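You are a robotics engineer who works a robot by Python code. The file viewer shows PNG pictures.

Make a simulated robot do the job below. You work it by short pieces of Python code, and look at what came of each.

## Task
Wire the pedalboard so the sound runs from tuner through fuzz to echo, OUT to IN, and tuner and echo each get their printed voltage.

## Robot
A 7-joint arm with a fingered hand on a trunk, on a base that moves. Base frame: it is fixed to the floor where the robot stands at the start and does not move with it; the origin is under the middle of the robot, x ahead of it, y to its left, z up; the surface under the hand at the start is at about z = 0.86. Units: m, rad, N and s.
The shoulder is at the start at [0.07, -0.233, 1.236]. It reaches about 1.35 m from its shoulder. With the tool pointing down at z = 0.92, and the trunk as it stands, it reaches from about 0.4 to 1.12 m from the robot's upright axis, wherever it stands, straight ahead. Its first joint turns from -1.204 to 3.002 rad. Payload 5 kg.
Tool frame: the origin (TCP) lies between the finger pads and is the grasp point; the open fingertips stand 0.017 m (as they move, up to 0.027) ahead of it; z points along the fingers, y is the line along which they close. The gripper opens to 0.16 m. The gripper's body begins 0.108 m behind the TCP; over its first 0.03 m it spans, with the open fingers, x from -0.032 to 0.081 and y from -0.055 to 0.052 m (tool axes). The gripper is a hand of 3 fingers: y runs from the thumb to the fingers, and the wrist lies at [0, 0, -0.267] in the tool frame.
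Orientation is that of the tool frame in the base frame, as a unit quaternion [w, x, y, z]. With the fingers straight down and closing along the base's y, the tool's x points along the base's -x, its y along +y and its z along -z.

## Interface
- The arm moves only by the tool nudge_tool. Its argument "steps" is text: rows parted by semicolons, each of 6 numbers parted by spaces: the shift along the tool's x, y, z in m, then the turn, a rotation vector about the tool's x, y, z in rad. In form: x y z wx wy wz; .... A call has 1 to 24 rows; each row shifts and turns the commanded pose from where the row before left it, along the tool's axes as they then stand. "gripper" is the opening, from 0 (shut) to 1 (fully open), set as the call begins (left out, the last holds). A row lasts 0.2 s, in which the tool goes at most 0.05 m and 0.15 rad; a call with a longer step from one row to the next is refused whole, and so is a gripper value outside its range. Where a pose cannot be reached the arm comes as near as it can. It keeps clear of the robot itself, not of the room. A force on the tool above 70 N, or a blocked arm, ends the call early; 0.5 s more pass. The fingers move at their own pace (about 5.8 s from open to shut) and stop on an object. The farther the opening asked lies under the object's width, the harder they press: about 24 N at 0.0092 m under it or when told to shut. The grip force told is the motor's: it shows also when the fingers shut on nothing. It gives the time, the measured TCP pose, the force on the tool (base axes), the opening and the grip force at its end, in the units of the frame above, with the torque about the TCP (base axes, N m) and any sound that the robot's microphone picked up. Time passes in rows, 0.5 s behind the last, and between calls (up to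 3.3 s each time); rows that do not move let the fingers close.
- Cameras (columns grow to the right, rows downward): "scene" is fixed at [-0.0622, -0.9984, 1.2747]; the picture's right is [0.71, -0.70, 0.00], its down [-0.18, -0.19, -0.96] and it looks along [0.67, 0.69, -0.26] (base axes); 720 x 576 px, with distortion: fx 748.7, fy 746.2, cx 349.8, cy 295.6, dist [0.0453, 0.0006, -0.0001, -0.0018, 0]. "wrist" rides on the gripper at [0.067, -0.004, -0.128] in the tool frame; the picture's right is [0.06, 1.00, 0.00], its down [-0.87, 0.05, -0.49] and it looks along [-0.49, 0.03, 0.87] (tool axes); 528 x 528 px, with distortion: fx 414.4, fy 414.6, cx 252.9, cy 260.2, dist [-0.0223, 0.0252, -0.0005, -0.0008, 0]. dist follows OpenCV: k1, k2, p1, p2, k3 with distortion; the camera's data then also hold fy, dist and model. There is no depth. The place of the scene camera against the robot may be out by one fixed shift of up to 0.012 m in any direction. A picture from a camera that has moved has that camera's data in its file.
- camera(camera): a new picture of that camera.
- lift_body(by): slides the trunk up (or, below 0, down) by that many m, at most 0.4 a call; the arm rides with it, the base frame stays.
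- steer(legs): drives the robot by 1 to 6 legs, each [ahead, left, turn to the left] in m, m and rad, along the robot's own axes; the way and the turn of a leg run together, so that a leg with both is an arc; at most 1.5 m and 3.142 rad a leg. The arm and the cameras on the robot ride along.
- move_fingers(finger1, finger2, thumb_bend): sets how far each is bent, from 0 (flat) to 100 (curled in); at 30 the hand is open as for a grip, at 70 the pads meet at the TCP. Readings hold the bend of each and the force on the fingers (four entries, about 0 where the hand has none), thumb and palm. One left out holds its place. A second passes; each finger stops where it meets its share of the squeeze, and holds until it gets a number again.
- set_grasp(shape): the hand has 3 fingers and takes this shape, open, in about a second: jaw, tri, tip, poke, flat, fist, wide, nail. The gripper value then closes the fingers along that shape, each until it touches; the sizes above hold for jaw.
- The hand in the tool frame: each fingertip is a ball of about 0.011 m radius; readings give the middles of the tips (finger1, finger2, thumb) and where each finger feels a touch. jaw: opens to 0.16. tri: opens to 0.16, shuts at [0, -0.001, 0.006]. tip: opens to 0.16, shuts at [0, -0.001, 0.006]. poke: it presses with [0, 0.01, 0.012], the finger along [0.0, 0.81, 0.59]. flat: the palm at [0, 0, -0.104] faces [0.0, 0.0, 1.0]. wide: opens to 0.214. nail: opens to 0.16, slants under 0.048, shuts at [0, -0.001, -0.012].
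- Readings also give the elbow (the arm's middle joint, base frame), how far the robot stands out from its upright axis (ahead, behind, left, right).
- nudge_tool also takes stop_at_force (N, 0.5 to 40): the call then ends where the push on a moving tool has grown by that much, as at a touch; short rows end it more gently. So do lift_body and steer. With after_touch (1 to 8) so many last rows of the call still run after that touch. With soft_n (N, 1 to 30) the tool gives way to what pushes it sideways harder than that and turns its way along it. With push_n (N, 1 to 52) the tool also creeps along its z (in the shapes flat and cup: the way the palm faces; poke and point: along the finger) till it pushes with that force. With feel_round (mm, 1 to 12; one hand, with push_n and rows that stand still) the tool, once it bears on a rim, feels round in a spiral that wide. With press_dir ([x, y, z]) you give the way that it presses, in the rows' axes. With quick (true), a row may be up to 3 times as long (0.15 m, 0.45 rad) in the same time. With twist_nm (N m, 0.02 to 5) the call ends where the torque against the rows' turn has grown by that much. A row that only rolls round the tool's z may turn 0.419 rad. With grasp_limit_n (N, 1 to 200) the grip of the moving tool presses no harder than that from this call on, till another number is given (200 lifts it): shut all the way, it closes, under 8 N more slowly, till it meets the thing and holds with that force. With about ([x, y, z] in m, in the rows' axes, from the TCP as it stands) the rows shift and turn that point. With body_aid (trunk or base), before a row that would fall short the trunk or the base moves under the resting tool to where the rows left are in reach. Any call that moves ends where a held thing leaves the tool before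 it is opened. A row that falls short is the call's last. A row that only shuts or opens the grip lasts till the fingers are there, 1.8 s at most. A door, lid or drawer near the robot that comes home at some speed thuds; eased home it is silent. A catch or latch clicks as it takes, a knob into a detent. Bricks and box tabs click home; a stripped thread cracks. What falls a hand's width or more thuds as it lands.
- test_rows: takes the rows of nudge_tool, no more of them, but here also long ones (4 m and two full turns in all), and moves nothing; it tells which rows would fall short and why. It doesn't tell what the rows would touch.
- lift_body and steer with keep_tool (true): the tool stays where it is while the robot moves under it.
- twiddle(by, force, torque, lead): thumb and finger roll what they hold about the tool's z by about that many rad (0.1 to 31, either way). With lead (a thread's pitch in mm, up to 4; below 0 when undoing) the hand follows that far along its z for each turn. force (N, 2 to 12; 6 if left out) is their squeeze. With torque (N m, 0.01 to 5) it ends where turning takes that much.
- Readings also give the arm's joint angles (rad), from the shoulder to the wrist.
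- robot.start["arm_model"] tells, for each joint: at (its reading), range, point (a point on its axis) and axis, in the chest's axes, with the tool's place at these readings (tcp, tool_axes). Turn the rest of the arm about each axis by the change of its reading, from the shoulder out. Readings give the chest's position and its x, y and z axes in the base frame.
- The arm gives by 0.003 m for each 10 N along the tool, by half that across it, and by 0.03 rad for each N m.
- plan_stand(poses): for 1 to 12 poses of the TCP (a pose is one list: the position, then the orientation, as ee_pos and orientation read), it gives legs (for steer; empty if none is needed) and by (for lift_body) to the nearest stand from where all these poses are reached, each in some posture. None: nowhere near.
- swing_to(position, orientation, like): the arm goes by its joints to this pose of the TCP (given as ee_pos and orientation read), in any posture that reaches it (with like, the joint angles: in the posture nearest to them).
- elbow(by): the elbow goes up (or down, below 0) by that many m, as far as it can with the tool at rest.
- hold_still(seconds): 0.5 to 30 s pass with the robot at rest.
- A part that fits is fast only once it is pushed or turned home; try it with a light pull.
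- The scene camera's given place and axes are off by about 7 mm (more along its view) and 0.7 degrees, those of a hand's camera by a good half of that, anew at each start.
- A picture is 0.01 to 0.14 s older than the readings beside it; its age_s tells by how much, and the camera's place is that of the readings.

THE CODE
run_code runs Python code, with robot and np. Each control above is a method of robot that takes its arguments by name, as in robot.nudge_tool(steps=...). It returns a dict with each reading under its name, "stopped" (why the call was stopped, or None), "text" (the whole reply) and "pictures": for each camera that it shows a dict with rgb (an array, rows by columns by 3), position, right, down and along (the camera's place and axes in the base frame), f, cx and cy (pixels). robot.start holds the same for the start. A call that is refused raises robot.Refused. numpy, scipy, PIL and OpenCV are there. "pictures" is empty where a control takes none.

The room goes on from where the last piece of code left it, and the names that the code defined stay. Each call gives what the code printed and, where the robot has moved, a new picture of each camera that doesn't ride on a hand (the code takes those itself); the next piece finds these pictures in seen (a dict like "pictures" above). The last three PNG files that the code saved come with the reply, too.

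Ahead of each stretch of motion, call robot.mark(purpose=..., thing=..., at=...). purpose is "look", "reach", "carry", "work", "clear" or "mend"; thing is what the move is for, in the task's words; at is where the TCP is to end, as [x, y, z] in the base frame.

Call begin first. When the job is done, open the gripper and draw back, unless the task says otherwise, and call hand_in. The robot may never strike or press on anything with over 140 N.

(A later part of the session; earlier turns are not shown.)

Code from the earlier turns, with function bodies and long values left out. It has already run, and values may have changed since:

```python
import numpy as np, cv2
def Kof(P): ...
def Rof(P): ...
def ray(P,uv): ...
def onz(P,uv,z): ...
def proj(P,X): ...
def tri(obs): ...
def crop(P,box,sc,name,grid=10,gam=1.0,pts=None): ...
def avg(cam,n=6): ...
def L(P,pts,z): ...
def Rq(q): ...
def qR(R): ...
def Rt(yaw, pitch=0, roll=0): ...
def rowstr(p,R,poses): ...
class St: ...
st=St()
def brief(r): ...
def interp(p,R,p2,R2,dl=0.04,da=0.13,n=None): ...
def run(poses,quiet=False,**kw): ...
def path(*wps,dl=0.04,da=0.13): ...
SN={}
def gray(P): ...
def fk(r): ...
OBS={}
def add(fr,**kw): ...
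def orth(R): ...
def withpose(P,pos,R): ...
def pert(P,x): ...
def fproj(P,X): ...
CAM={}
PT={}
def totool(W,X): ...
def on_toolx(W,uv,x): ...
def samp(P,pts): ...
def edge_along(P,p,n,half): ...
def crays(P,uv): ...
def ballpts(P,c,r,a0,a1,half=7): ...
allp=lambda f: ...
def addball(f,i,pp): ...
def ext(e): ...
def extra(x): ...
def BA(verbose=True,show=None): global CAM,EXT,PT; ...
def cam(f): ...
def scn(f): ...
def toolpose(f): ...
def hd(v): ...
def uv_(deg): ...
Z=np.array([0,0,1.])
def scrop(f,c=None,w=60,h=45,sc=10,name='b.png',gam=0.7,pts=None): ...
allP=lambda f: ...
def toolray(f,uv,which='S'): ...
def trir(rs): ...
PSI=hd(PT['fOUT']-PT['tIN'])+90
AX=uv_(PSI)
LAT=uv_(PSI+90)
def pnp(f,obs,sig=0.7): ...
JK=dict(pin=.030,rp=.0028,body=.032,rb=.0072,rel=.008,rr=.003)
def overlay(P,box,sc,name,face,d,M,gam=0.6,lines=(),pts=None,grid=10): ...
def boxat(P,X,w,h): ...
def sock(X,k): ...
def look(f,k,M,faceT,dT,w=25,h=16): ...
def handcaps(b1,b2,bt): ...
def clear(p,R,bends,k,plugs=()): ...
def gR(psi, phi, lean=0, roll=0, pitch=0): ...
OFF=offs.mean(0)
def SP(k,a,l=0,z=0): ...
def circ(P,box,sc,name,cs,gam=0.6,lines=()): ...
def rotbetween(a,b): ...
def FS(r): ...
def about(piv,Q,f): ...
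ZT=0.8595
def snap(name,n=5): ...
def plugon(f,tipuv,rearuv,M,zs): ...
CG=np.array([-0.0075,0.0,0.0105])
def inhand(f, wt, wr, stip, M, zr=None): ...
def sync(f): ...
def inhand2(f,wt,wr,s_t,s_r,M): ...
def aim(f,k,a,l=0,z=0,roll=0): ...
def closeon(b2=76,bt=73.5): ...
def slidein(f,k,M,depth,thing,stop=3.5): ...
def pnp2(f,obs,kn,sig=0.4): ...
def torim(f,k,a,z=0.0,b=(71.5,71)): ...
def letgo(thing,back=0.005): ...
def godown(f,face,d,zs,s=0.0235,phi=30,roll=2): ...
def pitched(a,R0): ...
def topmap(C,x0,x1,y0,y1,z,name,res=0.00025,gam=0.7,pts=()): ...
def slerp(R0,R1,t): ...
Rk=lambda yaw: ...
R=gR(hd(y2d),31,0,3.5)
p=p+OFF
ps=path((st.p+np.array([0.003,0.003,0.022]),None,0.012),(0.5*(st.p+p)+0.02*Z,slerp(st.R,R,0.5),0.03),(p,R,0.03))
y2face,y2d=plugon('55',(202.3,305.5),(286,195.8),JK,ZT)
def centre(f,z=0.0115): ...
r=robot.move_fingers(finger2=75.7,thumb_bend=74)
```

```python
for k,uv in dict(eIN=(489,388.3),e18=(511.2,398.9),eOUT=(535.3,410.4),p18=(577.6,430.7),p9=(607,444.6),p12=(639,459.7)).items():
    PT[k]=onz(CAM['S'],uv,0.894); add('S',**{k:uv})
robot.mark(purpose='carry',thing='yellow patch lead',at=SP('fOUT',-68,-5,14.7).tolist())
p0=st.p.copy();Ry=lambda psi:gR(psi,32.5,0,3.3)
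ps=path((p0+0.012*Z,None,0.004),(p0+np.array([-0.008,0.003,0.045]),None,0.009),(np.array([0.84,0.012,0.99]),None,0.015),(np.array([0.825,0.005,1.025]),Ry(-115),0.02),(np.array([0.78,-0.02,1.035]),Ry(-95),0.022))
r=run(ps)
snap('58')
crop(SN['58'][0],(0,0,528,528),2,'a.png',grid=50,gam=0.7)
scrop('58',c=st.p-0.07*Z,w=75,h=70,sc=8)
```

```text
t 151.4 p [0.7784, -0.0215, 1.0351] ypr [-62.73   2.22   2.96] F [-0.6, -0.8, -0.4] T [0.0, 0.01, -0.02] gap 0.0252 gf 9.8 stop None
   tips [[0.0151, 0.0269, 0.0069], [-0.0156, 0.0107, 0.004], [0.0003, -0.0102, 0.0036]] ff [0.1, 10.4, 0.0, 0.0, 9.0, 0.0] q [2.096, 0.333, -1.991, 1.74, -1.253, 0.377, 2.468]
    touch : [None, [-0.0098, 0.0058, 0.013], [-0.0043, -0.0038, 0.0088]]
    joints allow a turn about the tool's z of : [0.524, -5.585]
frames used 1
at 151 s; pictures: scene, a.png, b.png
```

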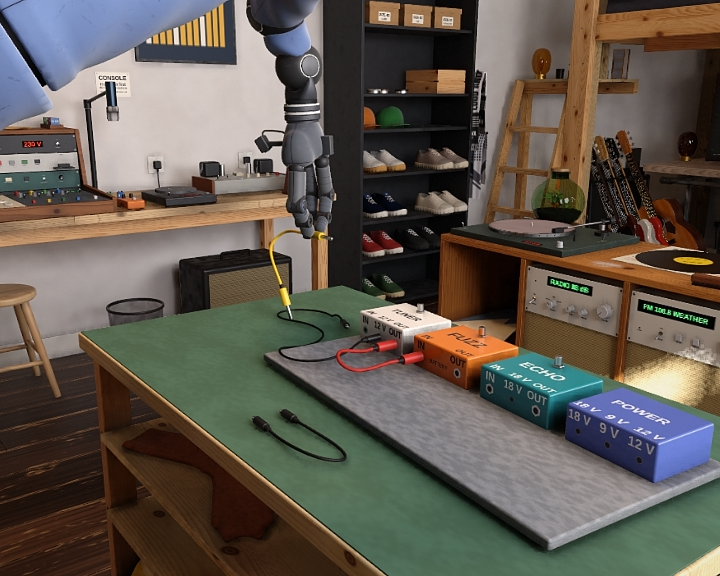

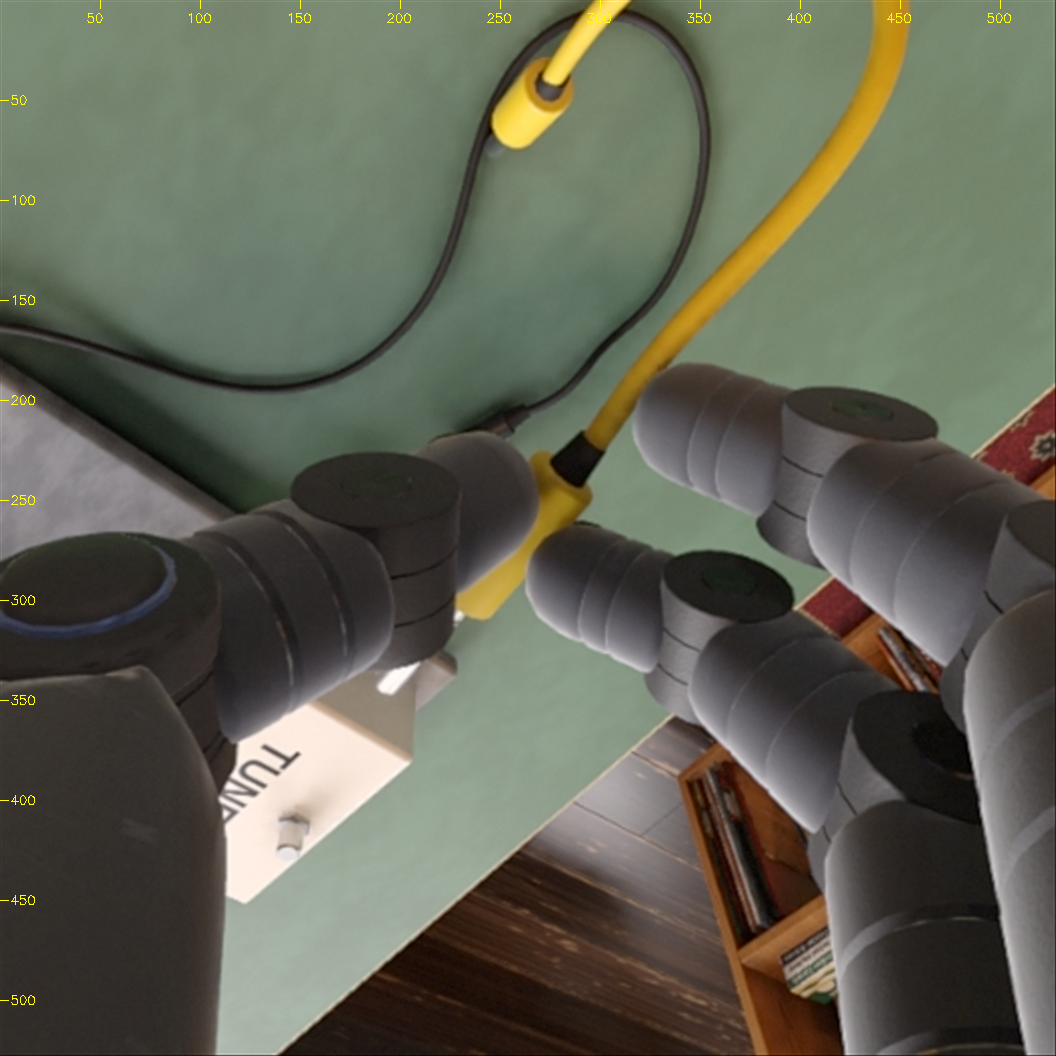

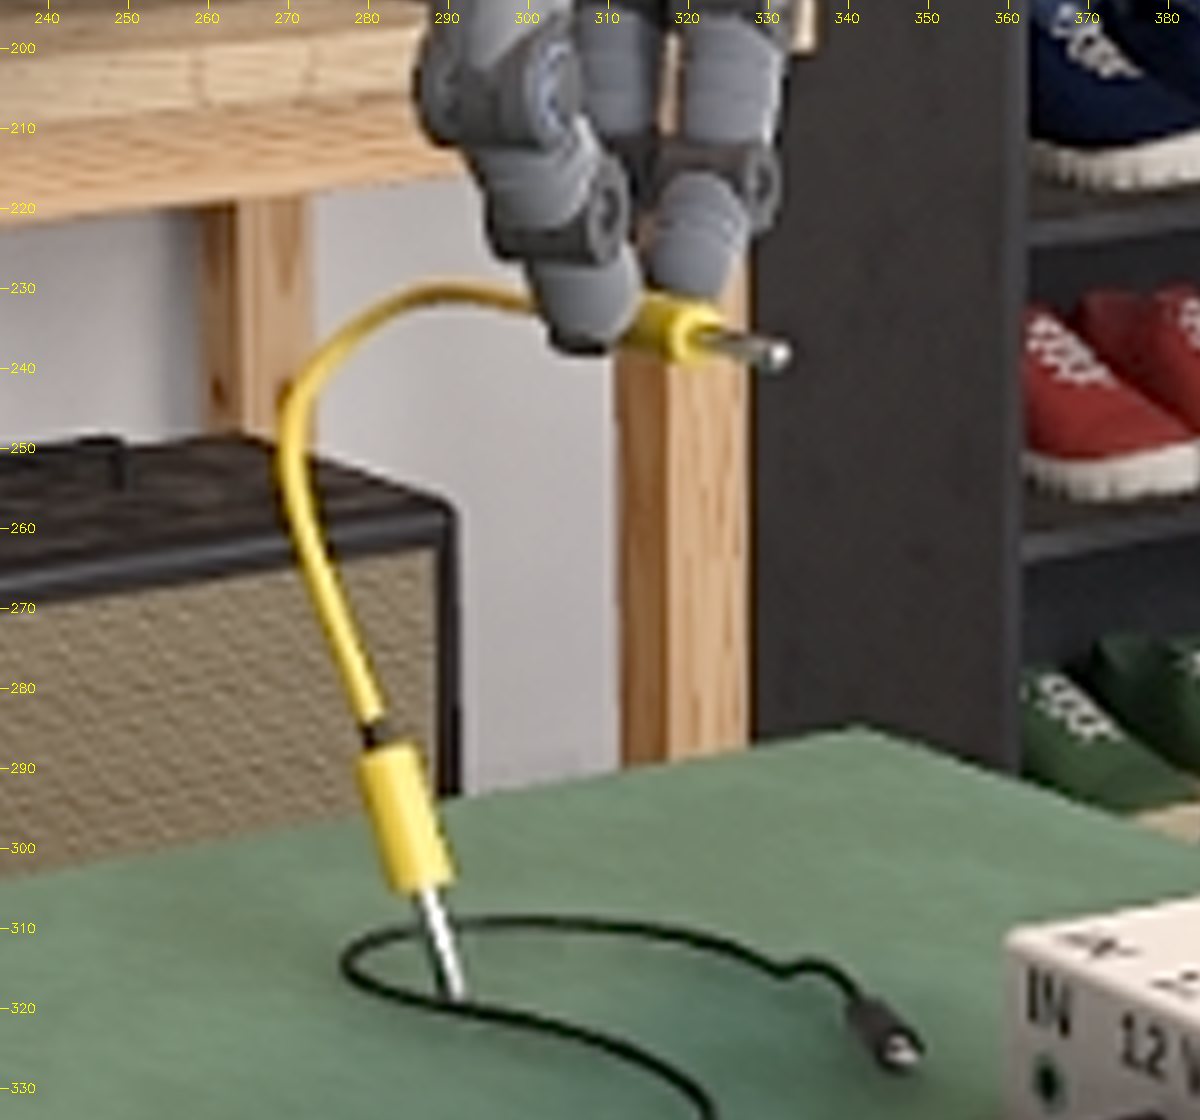

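```python
C=cam('58');tp,tR=toolpose('58')
for w,s in[((247.5,73),(291.5,318)),((276.5,42),(280.5,284.5))]:
    X,e=tri([(C,w),(CAM['S'],s)]);print(X,e,(X-tp)@np.array([uv_(-95),uv_(-5),Z]).T)
tgt=SP('eIN',-22,5,190)
ps=path((np.array([0.772,-0.025,1.07]),Ry(-92),0.018),(np.array([0.75,-0.06,1.105]),Ry(-80),0.027),(np.array([0.69,-0.2,1.115]),Ry(-48),0.031),(np.array([0.668,-0.37,1.11]),Ry(-20),0.031),(tgt+np.array([0,0.02,0.008]),Ry(-13),0.022),(tgt,Ry(PSI),0.008))
print(len(ps));r=run(ps)
snap('59')
crop(SN['59'][0],(0,0,528,528),2,'a.png',grid=50,gam=0.7)
scrop('59',c=st.p-0.1*Z,w=100,h=100,sc=6)
```

```text
[0.7616 0.0117 0.8635] [0.7, 0.7] [-0.0306 -0.0208 -0.1693]
[0.7601 0.0369 0.922 ] [0.7, 0.7] [-0.0556 -0.0246 -0.1108]
24
t 156.7 p [0.6647, -0.4628, 1.0822] ypr [20.59  2.11  2.65] F [-0.4, -0.6, -0.6] T [-0.02, 0.01, 0.0] gap 0.0251 gf 10.0 stop None
   tips [[0.0151, 0.0269, 0.0069], [-0.0156, 0.0107, 0.004], [0.0003, -0.0102, 0.0036]] ff [0.1, 10.8, 0.1, 0.0, 9.1, 0.0] q [2.529, 1.002, -2.421, 1.943, -1.358, 0.454, 0.431]
    touch : [None, [-0.0102, 0.0074, 0.0133], [-0.0044, -0.0037, 0.0094]]
    joints allow a turn about the tool's z of : [2.618, -3.316]
frames used 1
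at 157 s; pictures: scene, a.png, b.png
```

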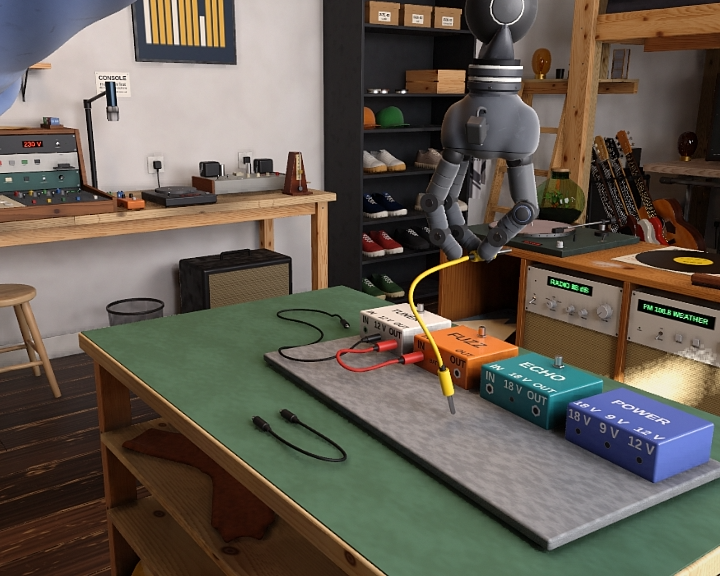

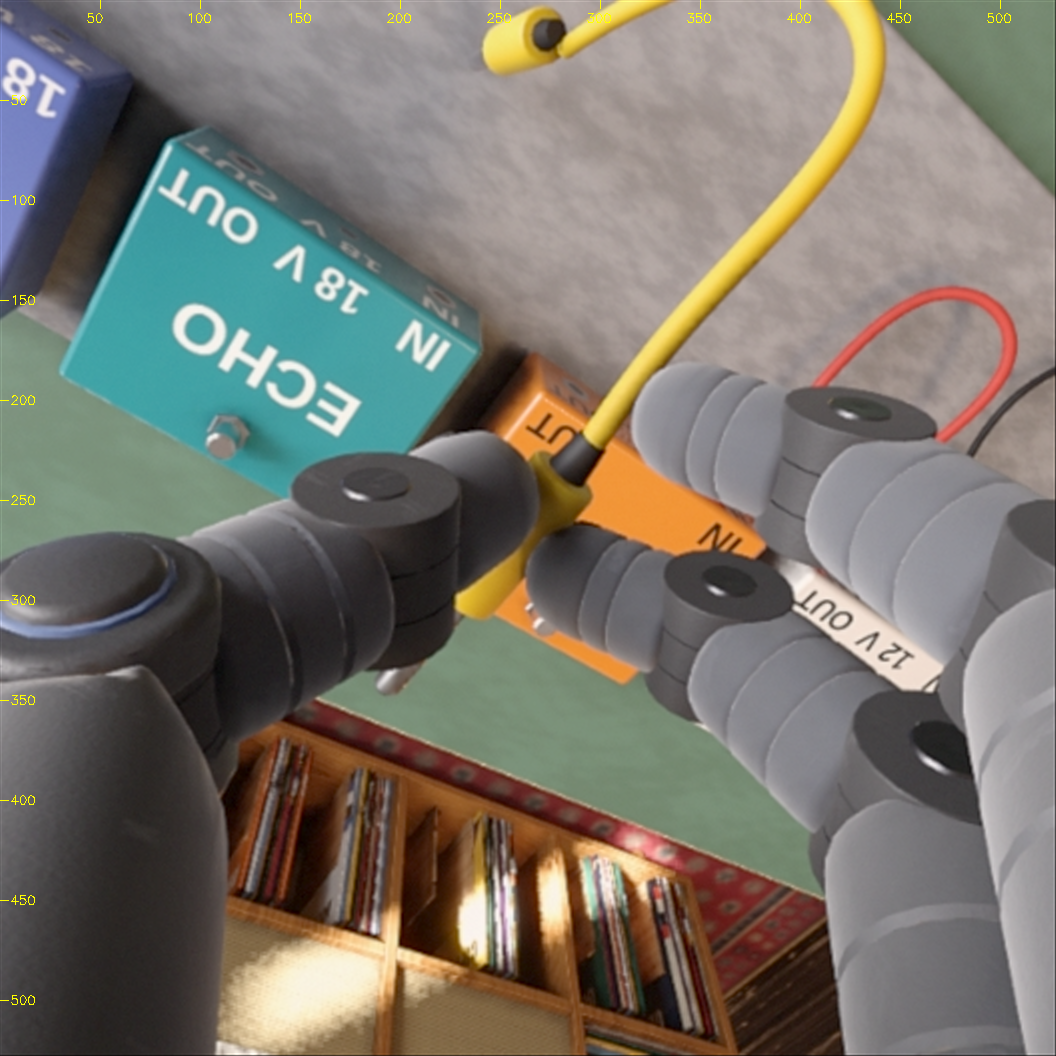

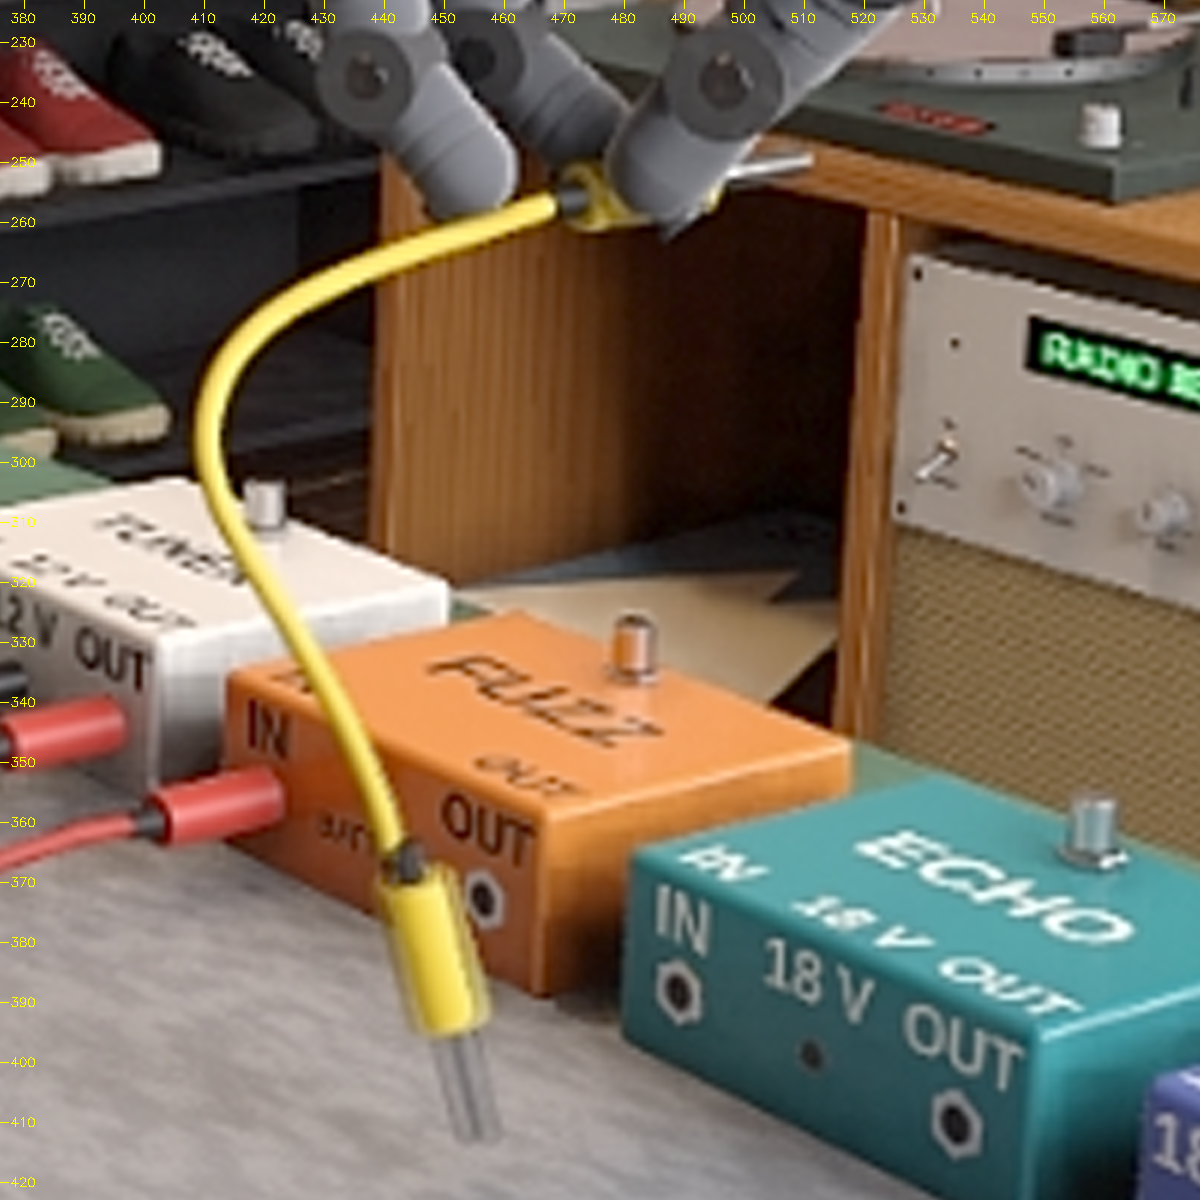

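```python
C=cam('59');tp,tR=toolpose('59')
for w,s in[((254,25),(451,394)),((277,20),(442.5,365))]:
    X,e=tri([(C,w),(CAM['S'],s)]);print(X,e,sock(X,'eIN'))
print(sock(tp,'eIN'))
crop(C,(170,190,350,370),6,'a.png',gam=0.6)
faceT,dT=inhand2('59',(195.5,340),(297.5,220.5),(509,250),(468.5,257),JK)
print(faceT,dT)
crop(C,(0,20,320,260),4,'b.png',grid=20,gam=0.7,pts=allP('59'))
crop(SN['59'][1],(470,340,720,500),6,'c.png',gam=0.8)
```

```text
[ 0.6026 -0.4834  0.9145] [3.7, 3.7] [-82.51 -27.83  20.49]
[ 0.5954 -0.475   0.9508] [3.9, 3.9] [-91.29 -21.12  56.77]
[-24.55   4.58 186.7 ]
[-0.0468 -0.0254  0.0102] [0.1, 0.1]
[0.0092 0.0106 0.0109] [0.5, 0.5]
len 66.6 phi 32.8 dip -0.5
[-0.0239 -0.0107  0.0105] [-0.8407 -0.5414 -0.0096]
at 157 s; pictures: a.png, b.png, c.png
```

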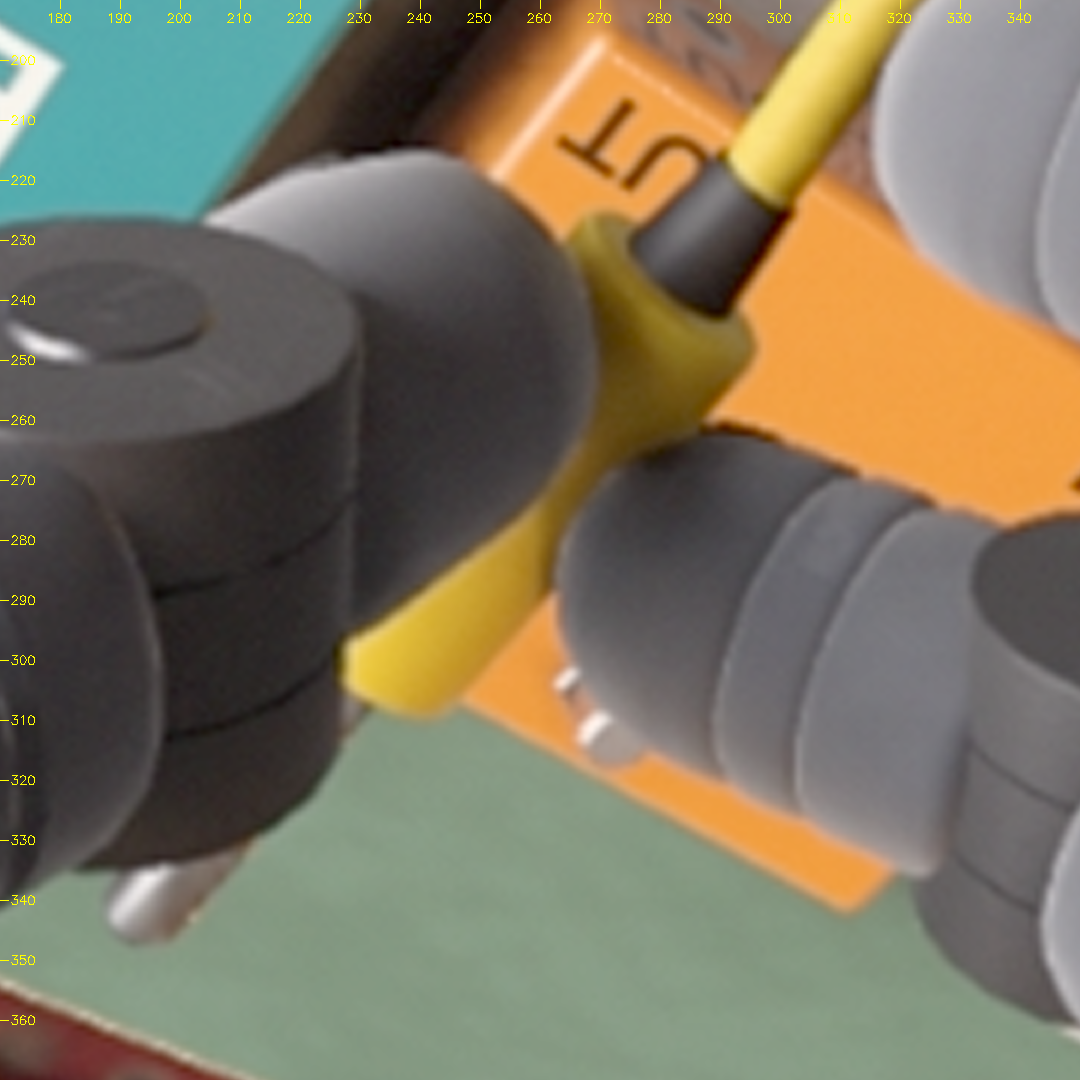

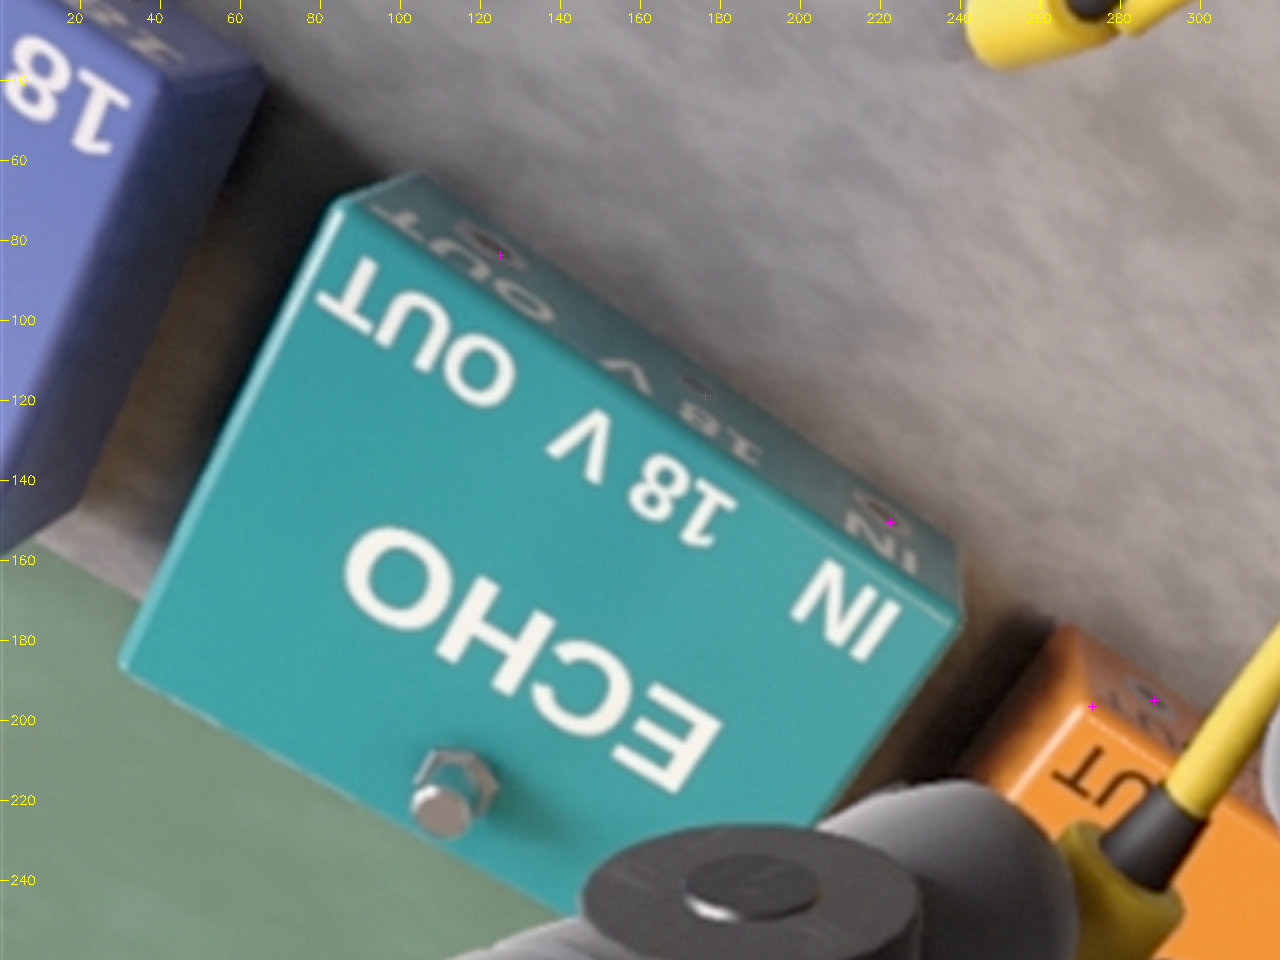

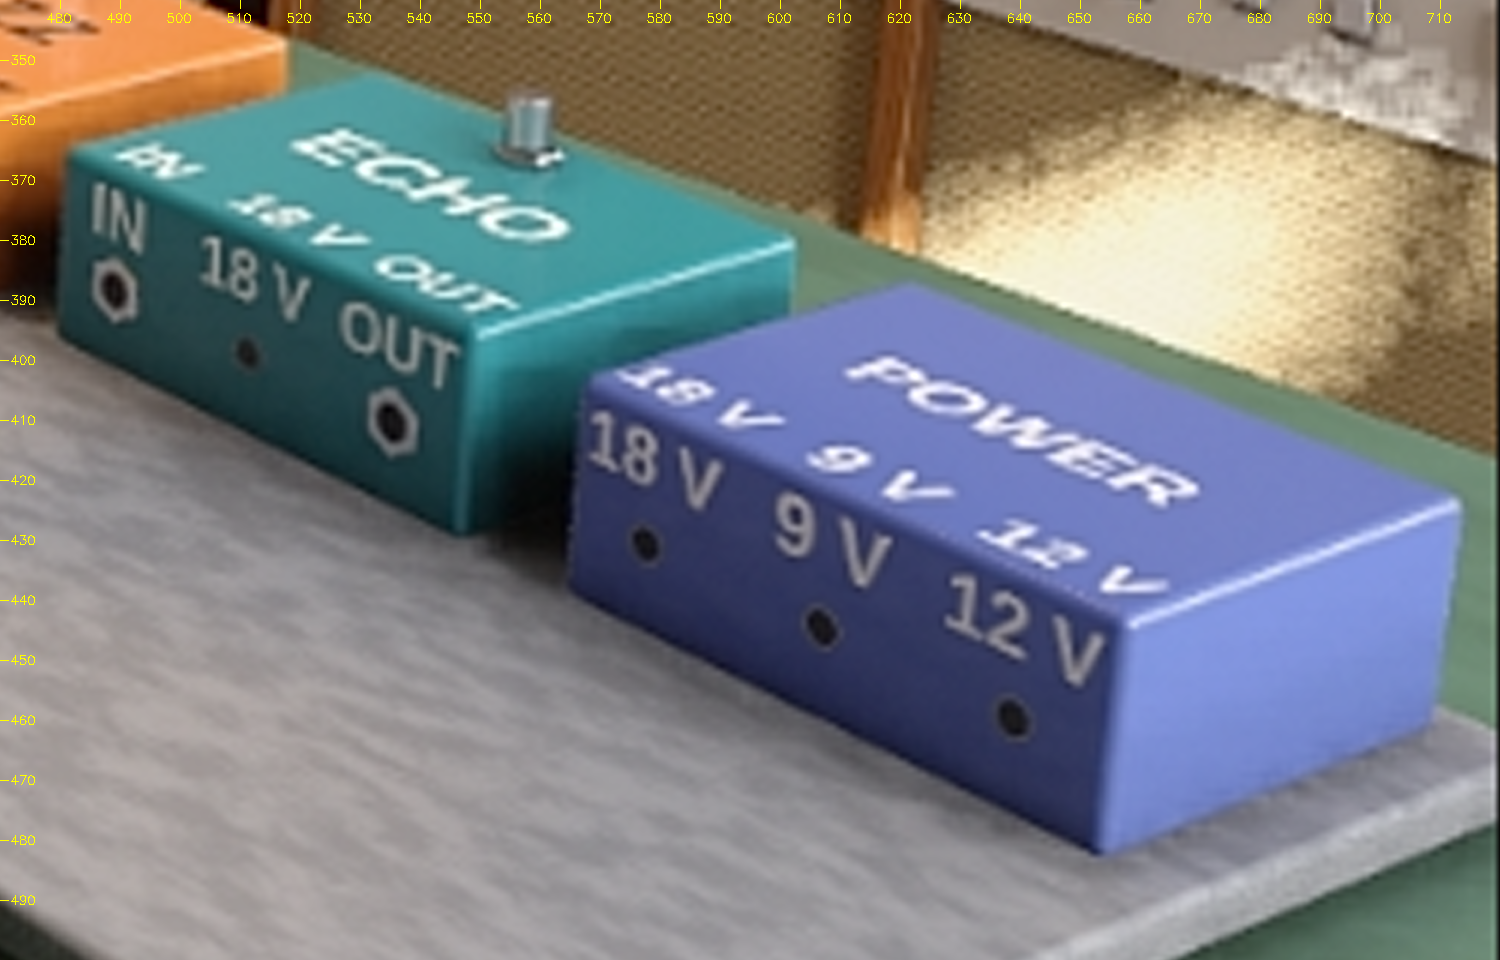

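```python
pnp('59',dict(eOUT=(122.6,81.2),e18=(174.3,116.3),eIN=(220.5,148.3),fOUT=(287,193)),sig=0.7)
p,R=aim('59','fOUT',-41,0,0.5)
E=lambda a,l,z:SP('eIN',a,l,z)+OFF
ps=path((E(2,20,188),None,0.016),(E(15,28,183),None,0.006),(E(14,28,168),None,0.008),(E(-20,25,140),None,0.016),(E(-55,28,95),None,0.02),(E(-72,40,50),R,0.018),(p+0.008*Z-0.003*AX-0.003*LAT,R,0.012),(p,R,0.005))
print(len(ps));r=run(ps)
snap('60')
look('60','fOUT',JK,faceT,dT)
scrop('60',c=st.p-0.02*LAT,w=100,h=60,sc=7,name='c.png')
```

```text
pnp [ 0.0007  0.0007  0.0004 -0.0024  0.002   0.0006] [[0.2, 0.0], [-0.1, 0.1], [0.2, 0.0], [-0.1, 0.1]]
21
t 165.0 p [0.636, -0.4032, 0.9059] ypr [21.3   1.29  3.14] F [-0.9, -0.2, 0.0] T [0.02, 0.02, 0.02] gap 0.0251 gf 10.3 stop None
   tips [[0.0151, 0.0269, 0.0069], [-0.0156, 0.0107, 0.004], [0.0003, -0.0102, 0.0036]] ff [0.1, 10.7, 0.0, 0.0, 9.0, 0.0] q [2.187, 1.044, -2.309, 2.087, -1.213, 0.19, 0.593]
    touch : [None, [-0.0103, 0.0075, 0.0127], [-0.0042, -0.0042, 0.0089]]
    joints allow a turn about the tool's z of : [2.443, -3.491]
frames used 4
face [-40.35  -0.51  -0.28] dir [0.2 0.1]
at 165 s; pictures: scene, a.png, b.png, c.png
```

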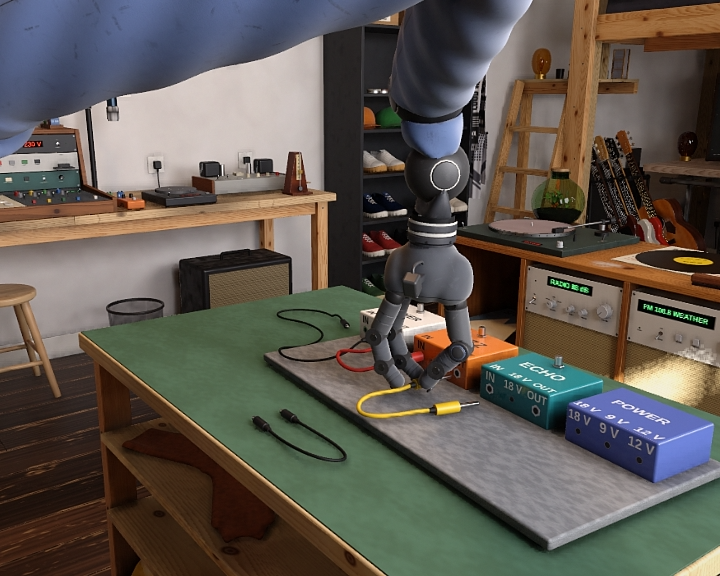

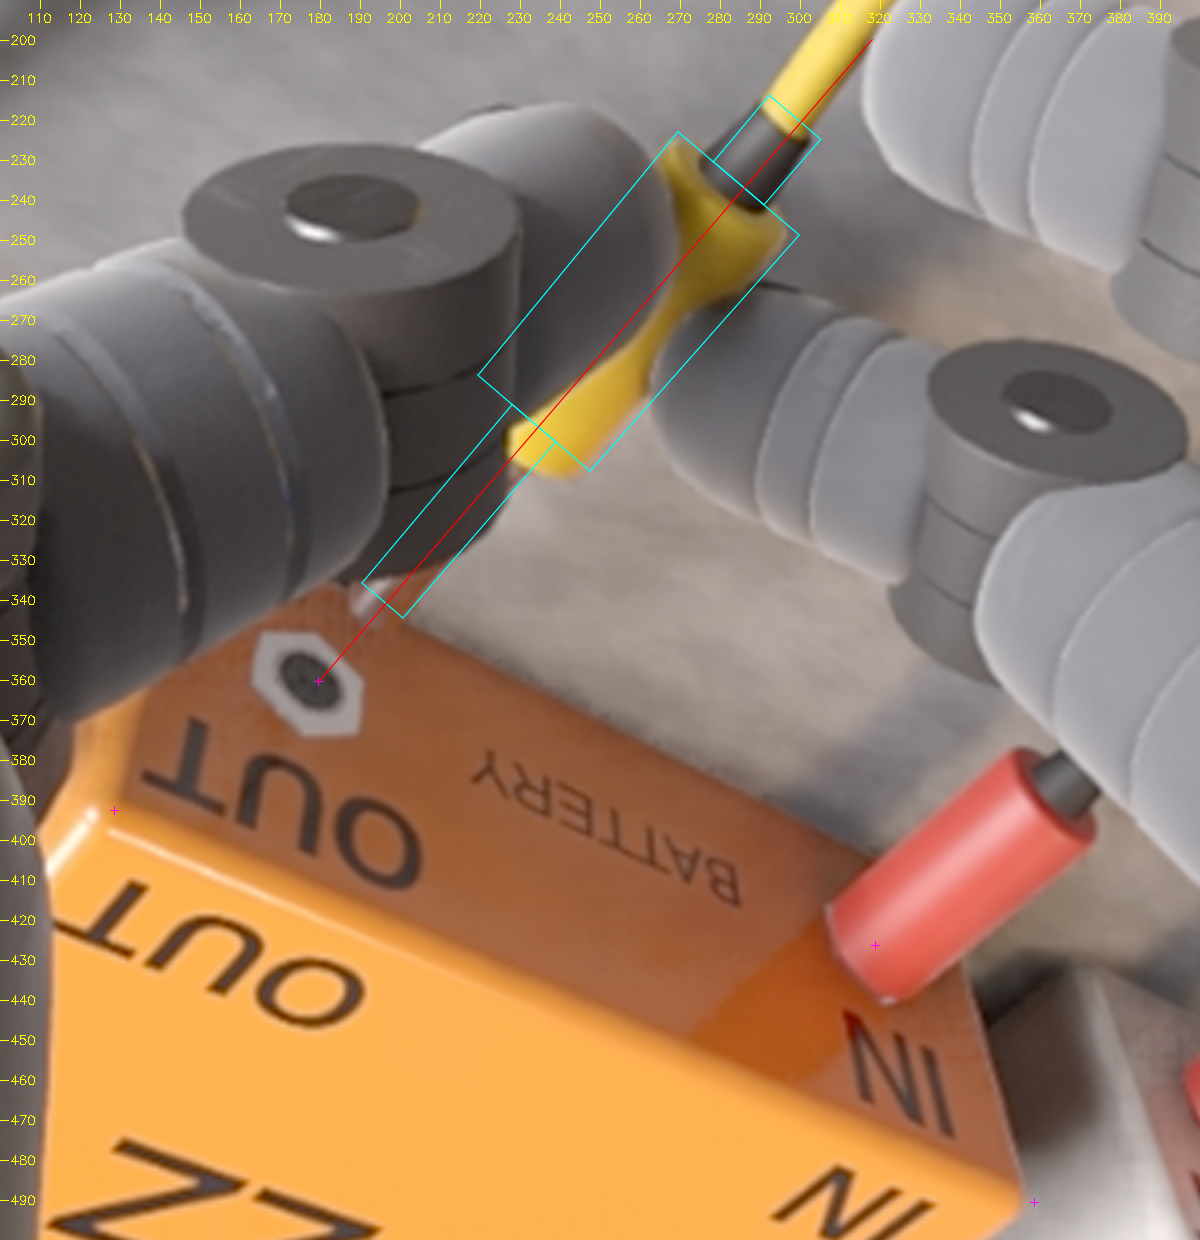

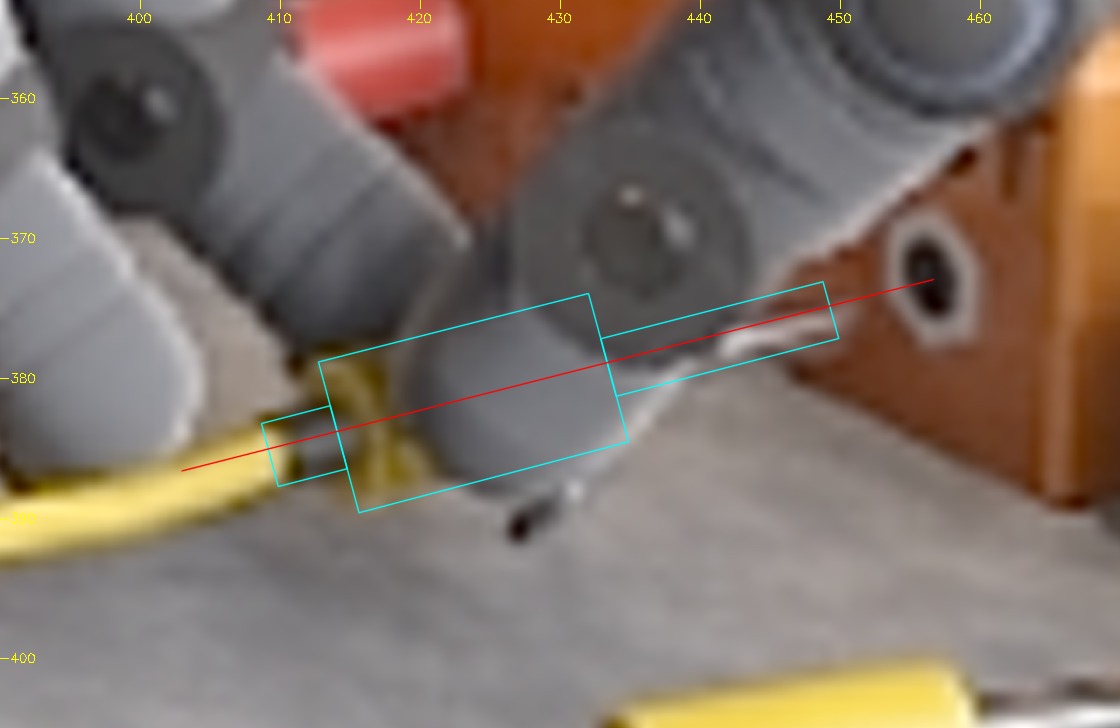

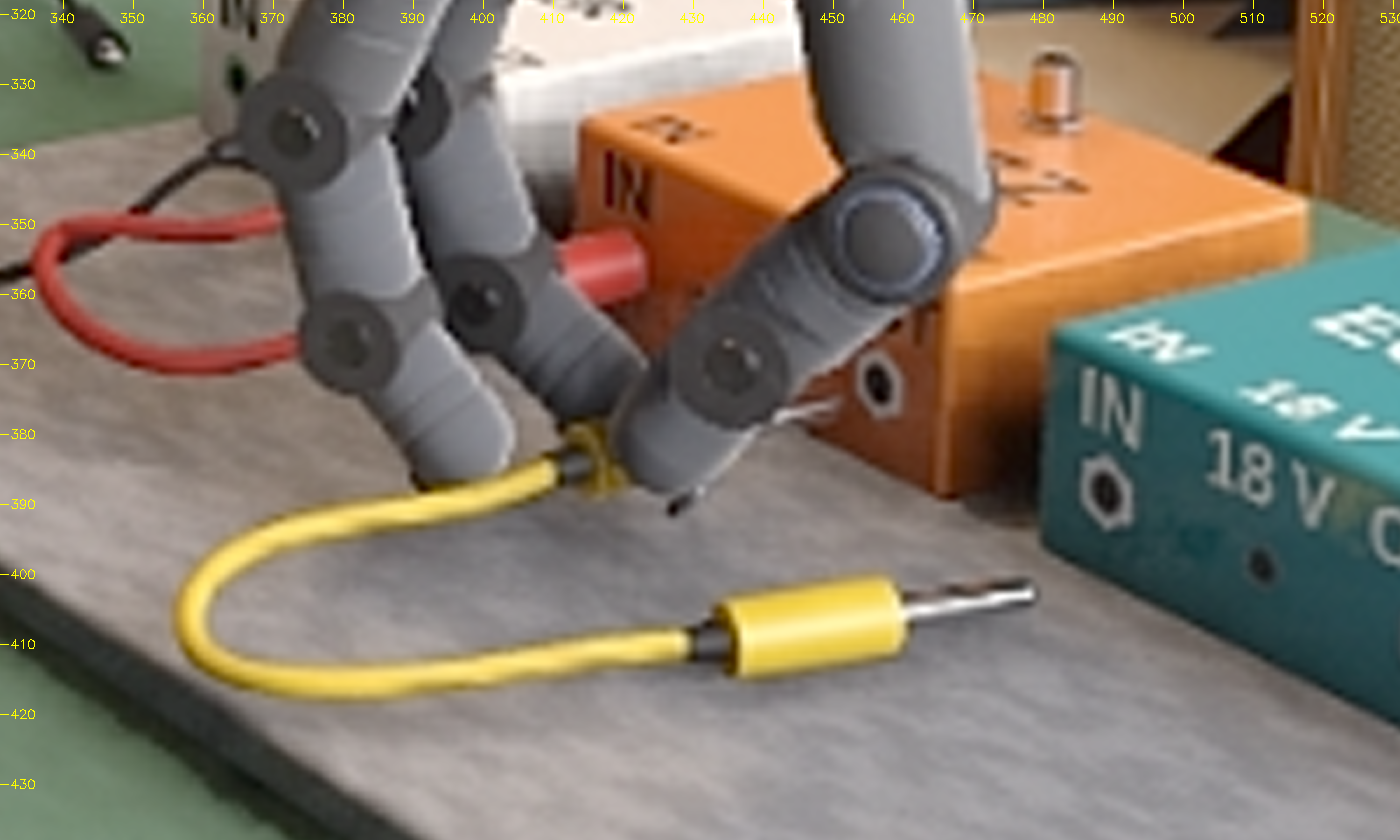

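```python
pnp('60',dict(fOUT=(177.6,360.3)),sig=.2)
faceT,dT=inhand2('60',(195,340),(296.8,220.5),(449.3,375.3),(409.7,385.5),JK)
r=slidein('60','fOUT',JK,0.0145,'yellow patch lead')
snap('61')
look('61','fOUT',JK,faceT,dT)
```

```text
pnp [ 0.0006  0.      0.0001 -0.      0.001  -0.0002] [[0.0, 0.0]]
[-0.0474 -0.0257  0.0109] [0.2, 0.2]
[0.0091 0.0104 0.0111] [0.3, 0.3]
len 67.0 phi 32.6 dip -0.2
tip [-12.89   0.39  -1.  ] rear [-80.09  -0.06  -0.61]
t 168.4 p [0.6569, -0.4084, 0.9093] ypr [21.3   1.4   3.12] F [1.4, -0.1, -0.2] T [-0.01, -0.05, -0.04] gap 0.025 gf 9.5 stop stopped in row 13: the force on the tool changed by as much as was asked; the commanded pose now lies on the row's line, as far along as the tool got
   tips [[0.0151, 0.0269, 0.0069], [-0.0156, 0.0107, 0.004], [0.0003, -0.0102, 0.0036]] ff [0.0, 9.6, 0.0, 0.0, 9.5, 0.1] q [2.136, 1.04, -2.244, 2.033, -1.246, 0.197, 0.559]
    touch : [None, [-0.0099, 0.0069, 0.014], [-0.0035, -0.0026, 0.0089]]
    joints allow a turn about the tool's z of : [2.443, -3.491]
    stopped in row 13 : the force on the tool changed by as much as was asked; the commanded pose now lies on the row's line, as far along as the tool got
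   F along,lat,z [ 1.4  0.2 -0.2]
frames used 2
face [-16.04  -0.77   2.5 ] dir [ 0.2 -0.3]
at 168 s; pictures: scene, a.png, b.png
```

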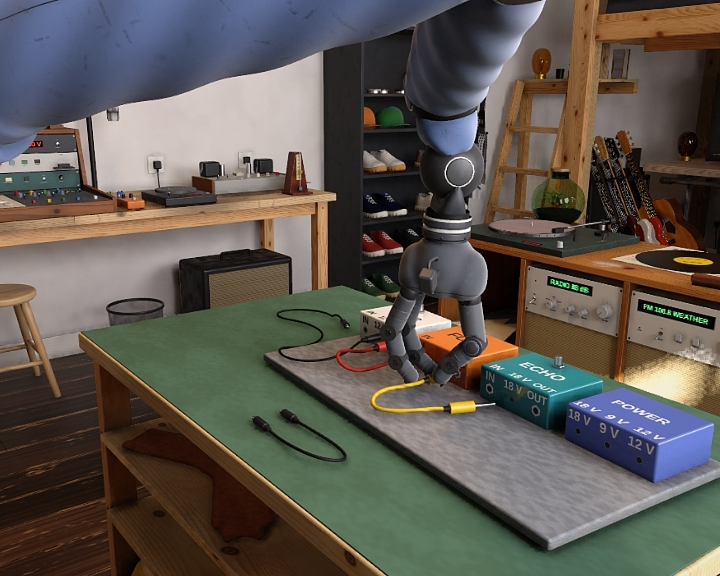

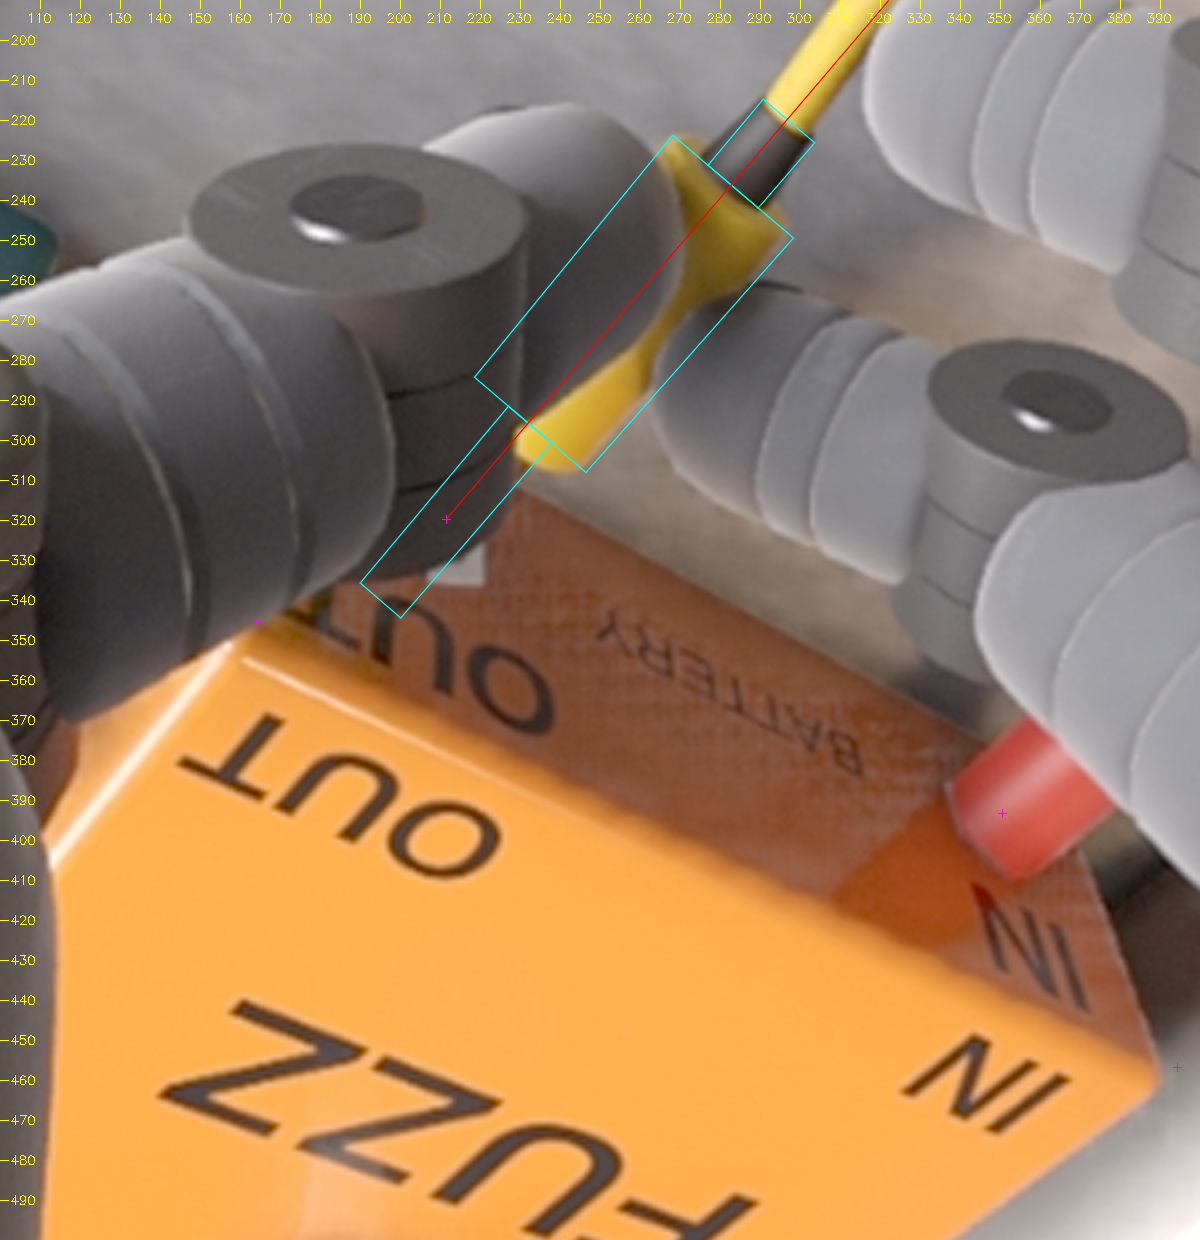

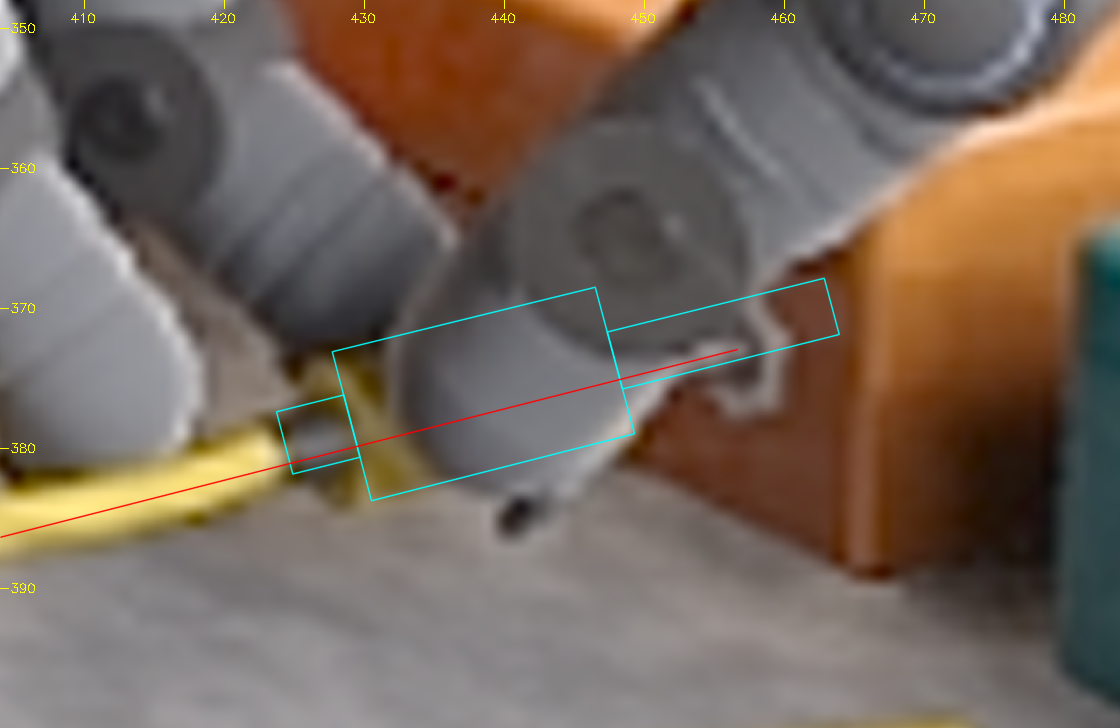

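```python
r=robot.move_fingers(finger2=65.8,thumb_bend=66);st.last=r;brief(r)
snap('62')
crop(cam('62'),(130,190,420,480),4,'a.png',gam=0.6,pts=allP('62'))
scrop('62',w=45,h=35,sc=14)
print({k:v for k,v in OBS.items()} if False else [ (f,OBS[f]) for f in list(OBS)[-12:]] if isinstance(OBS,dict) else OBS[-14:])
```

```text
t 169.4 p [0.6564, -0.4081, 0.9079] ypr [21.42  1.29  3.14] F [0.1, -0.2, -0.2] T [0.03, 0.02, 0.02] gap 0.0344 gf 0.0 stop None
   tips [[0.0151, 0.0269, 0.0069], [-0.0151, 0.0212, 0.0055], [-0.0008, -0.0197, 0.0049]] ff [0.0, 0.1, 0.0, 0.1, 0.1, 0.0] q [2.135, 1.04, -2.244, 2.033, -1.246, 0.197, 0.557]
    mean force : [0.37, -0.33, -0.07]
frames used 4
[('k1back', {'0': (354.7, 245.8), '2': (337.3, 146.8), '3': (262.5, 215.6)}), ('k1rear', {'0': (361.5, 246), '2': (344.3, 137), '3': (273.5, 199.4)}), ('r1tip', {'0': (379, 132.8), '2': (173.5, 26), 'S': (283.2, 334.2), '7': (379.6, 56.3)}), ('r2tip', {'0': (369, 168.3), '2': (222.3, 67.7), 'S': (302.6, 329.6), '3': (32, 85), '7': (377.8, 136.3), '23': (242.2, 312.7)}), ('bc2', {'0': (258.5, 266), '2': (278.8, 285.5), '3': (191, 420.5), '7': (225.2, 356.3)}), ('tT', {'0': (229.8, 240), '2': (192.5, 317.3), '9': (184, 459.3), '10': (192.7, 453.6), '11': (189.8, 446.8), '12': (212, 450), '13': (211.5, 447.5), '14': (214.8, 461.8), '15': (215.5, 457), '17': (226.5, 455.2), '18': (234, 450.5), '31': (268, 470.5)}), ('eIN', {'S': (489, 388.3), '59': (220.5, 148.3)}), ('e18', {'S': (511.2, 398.9), '59': (174.3, 116.3)}), ('eOUT', {'S': (535.3, 410.4), '59': (122.6, 81.2)}), ('p18', {'S': (577.6, 430.7)}), ('p9', {'S': (607, 444.6)}), ('p12', {'S': (639, 459.7)})]
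at 169 s; pictures: scene, a.png, b.png
```

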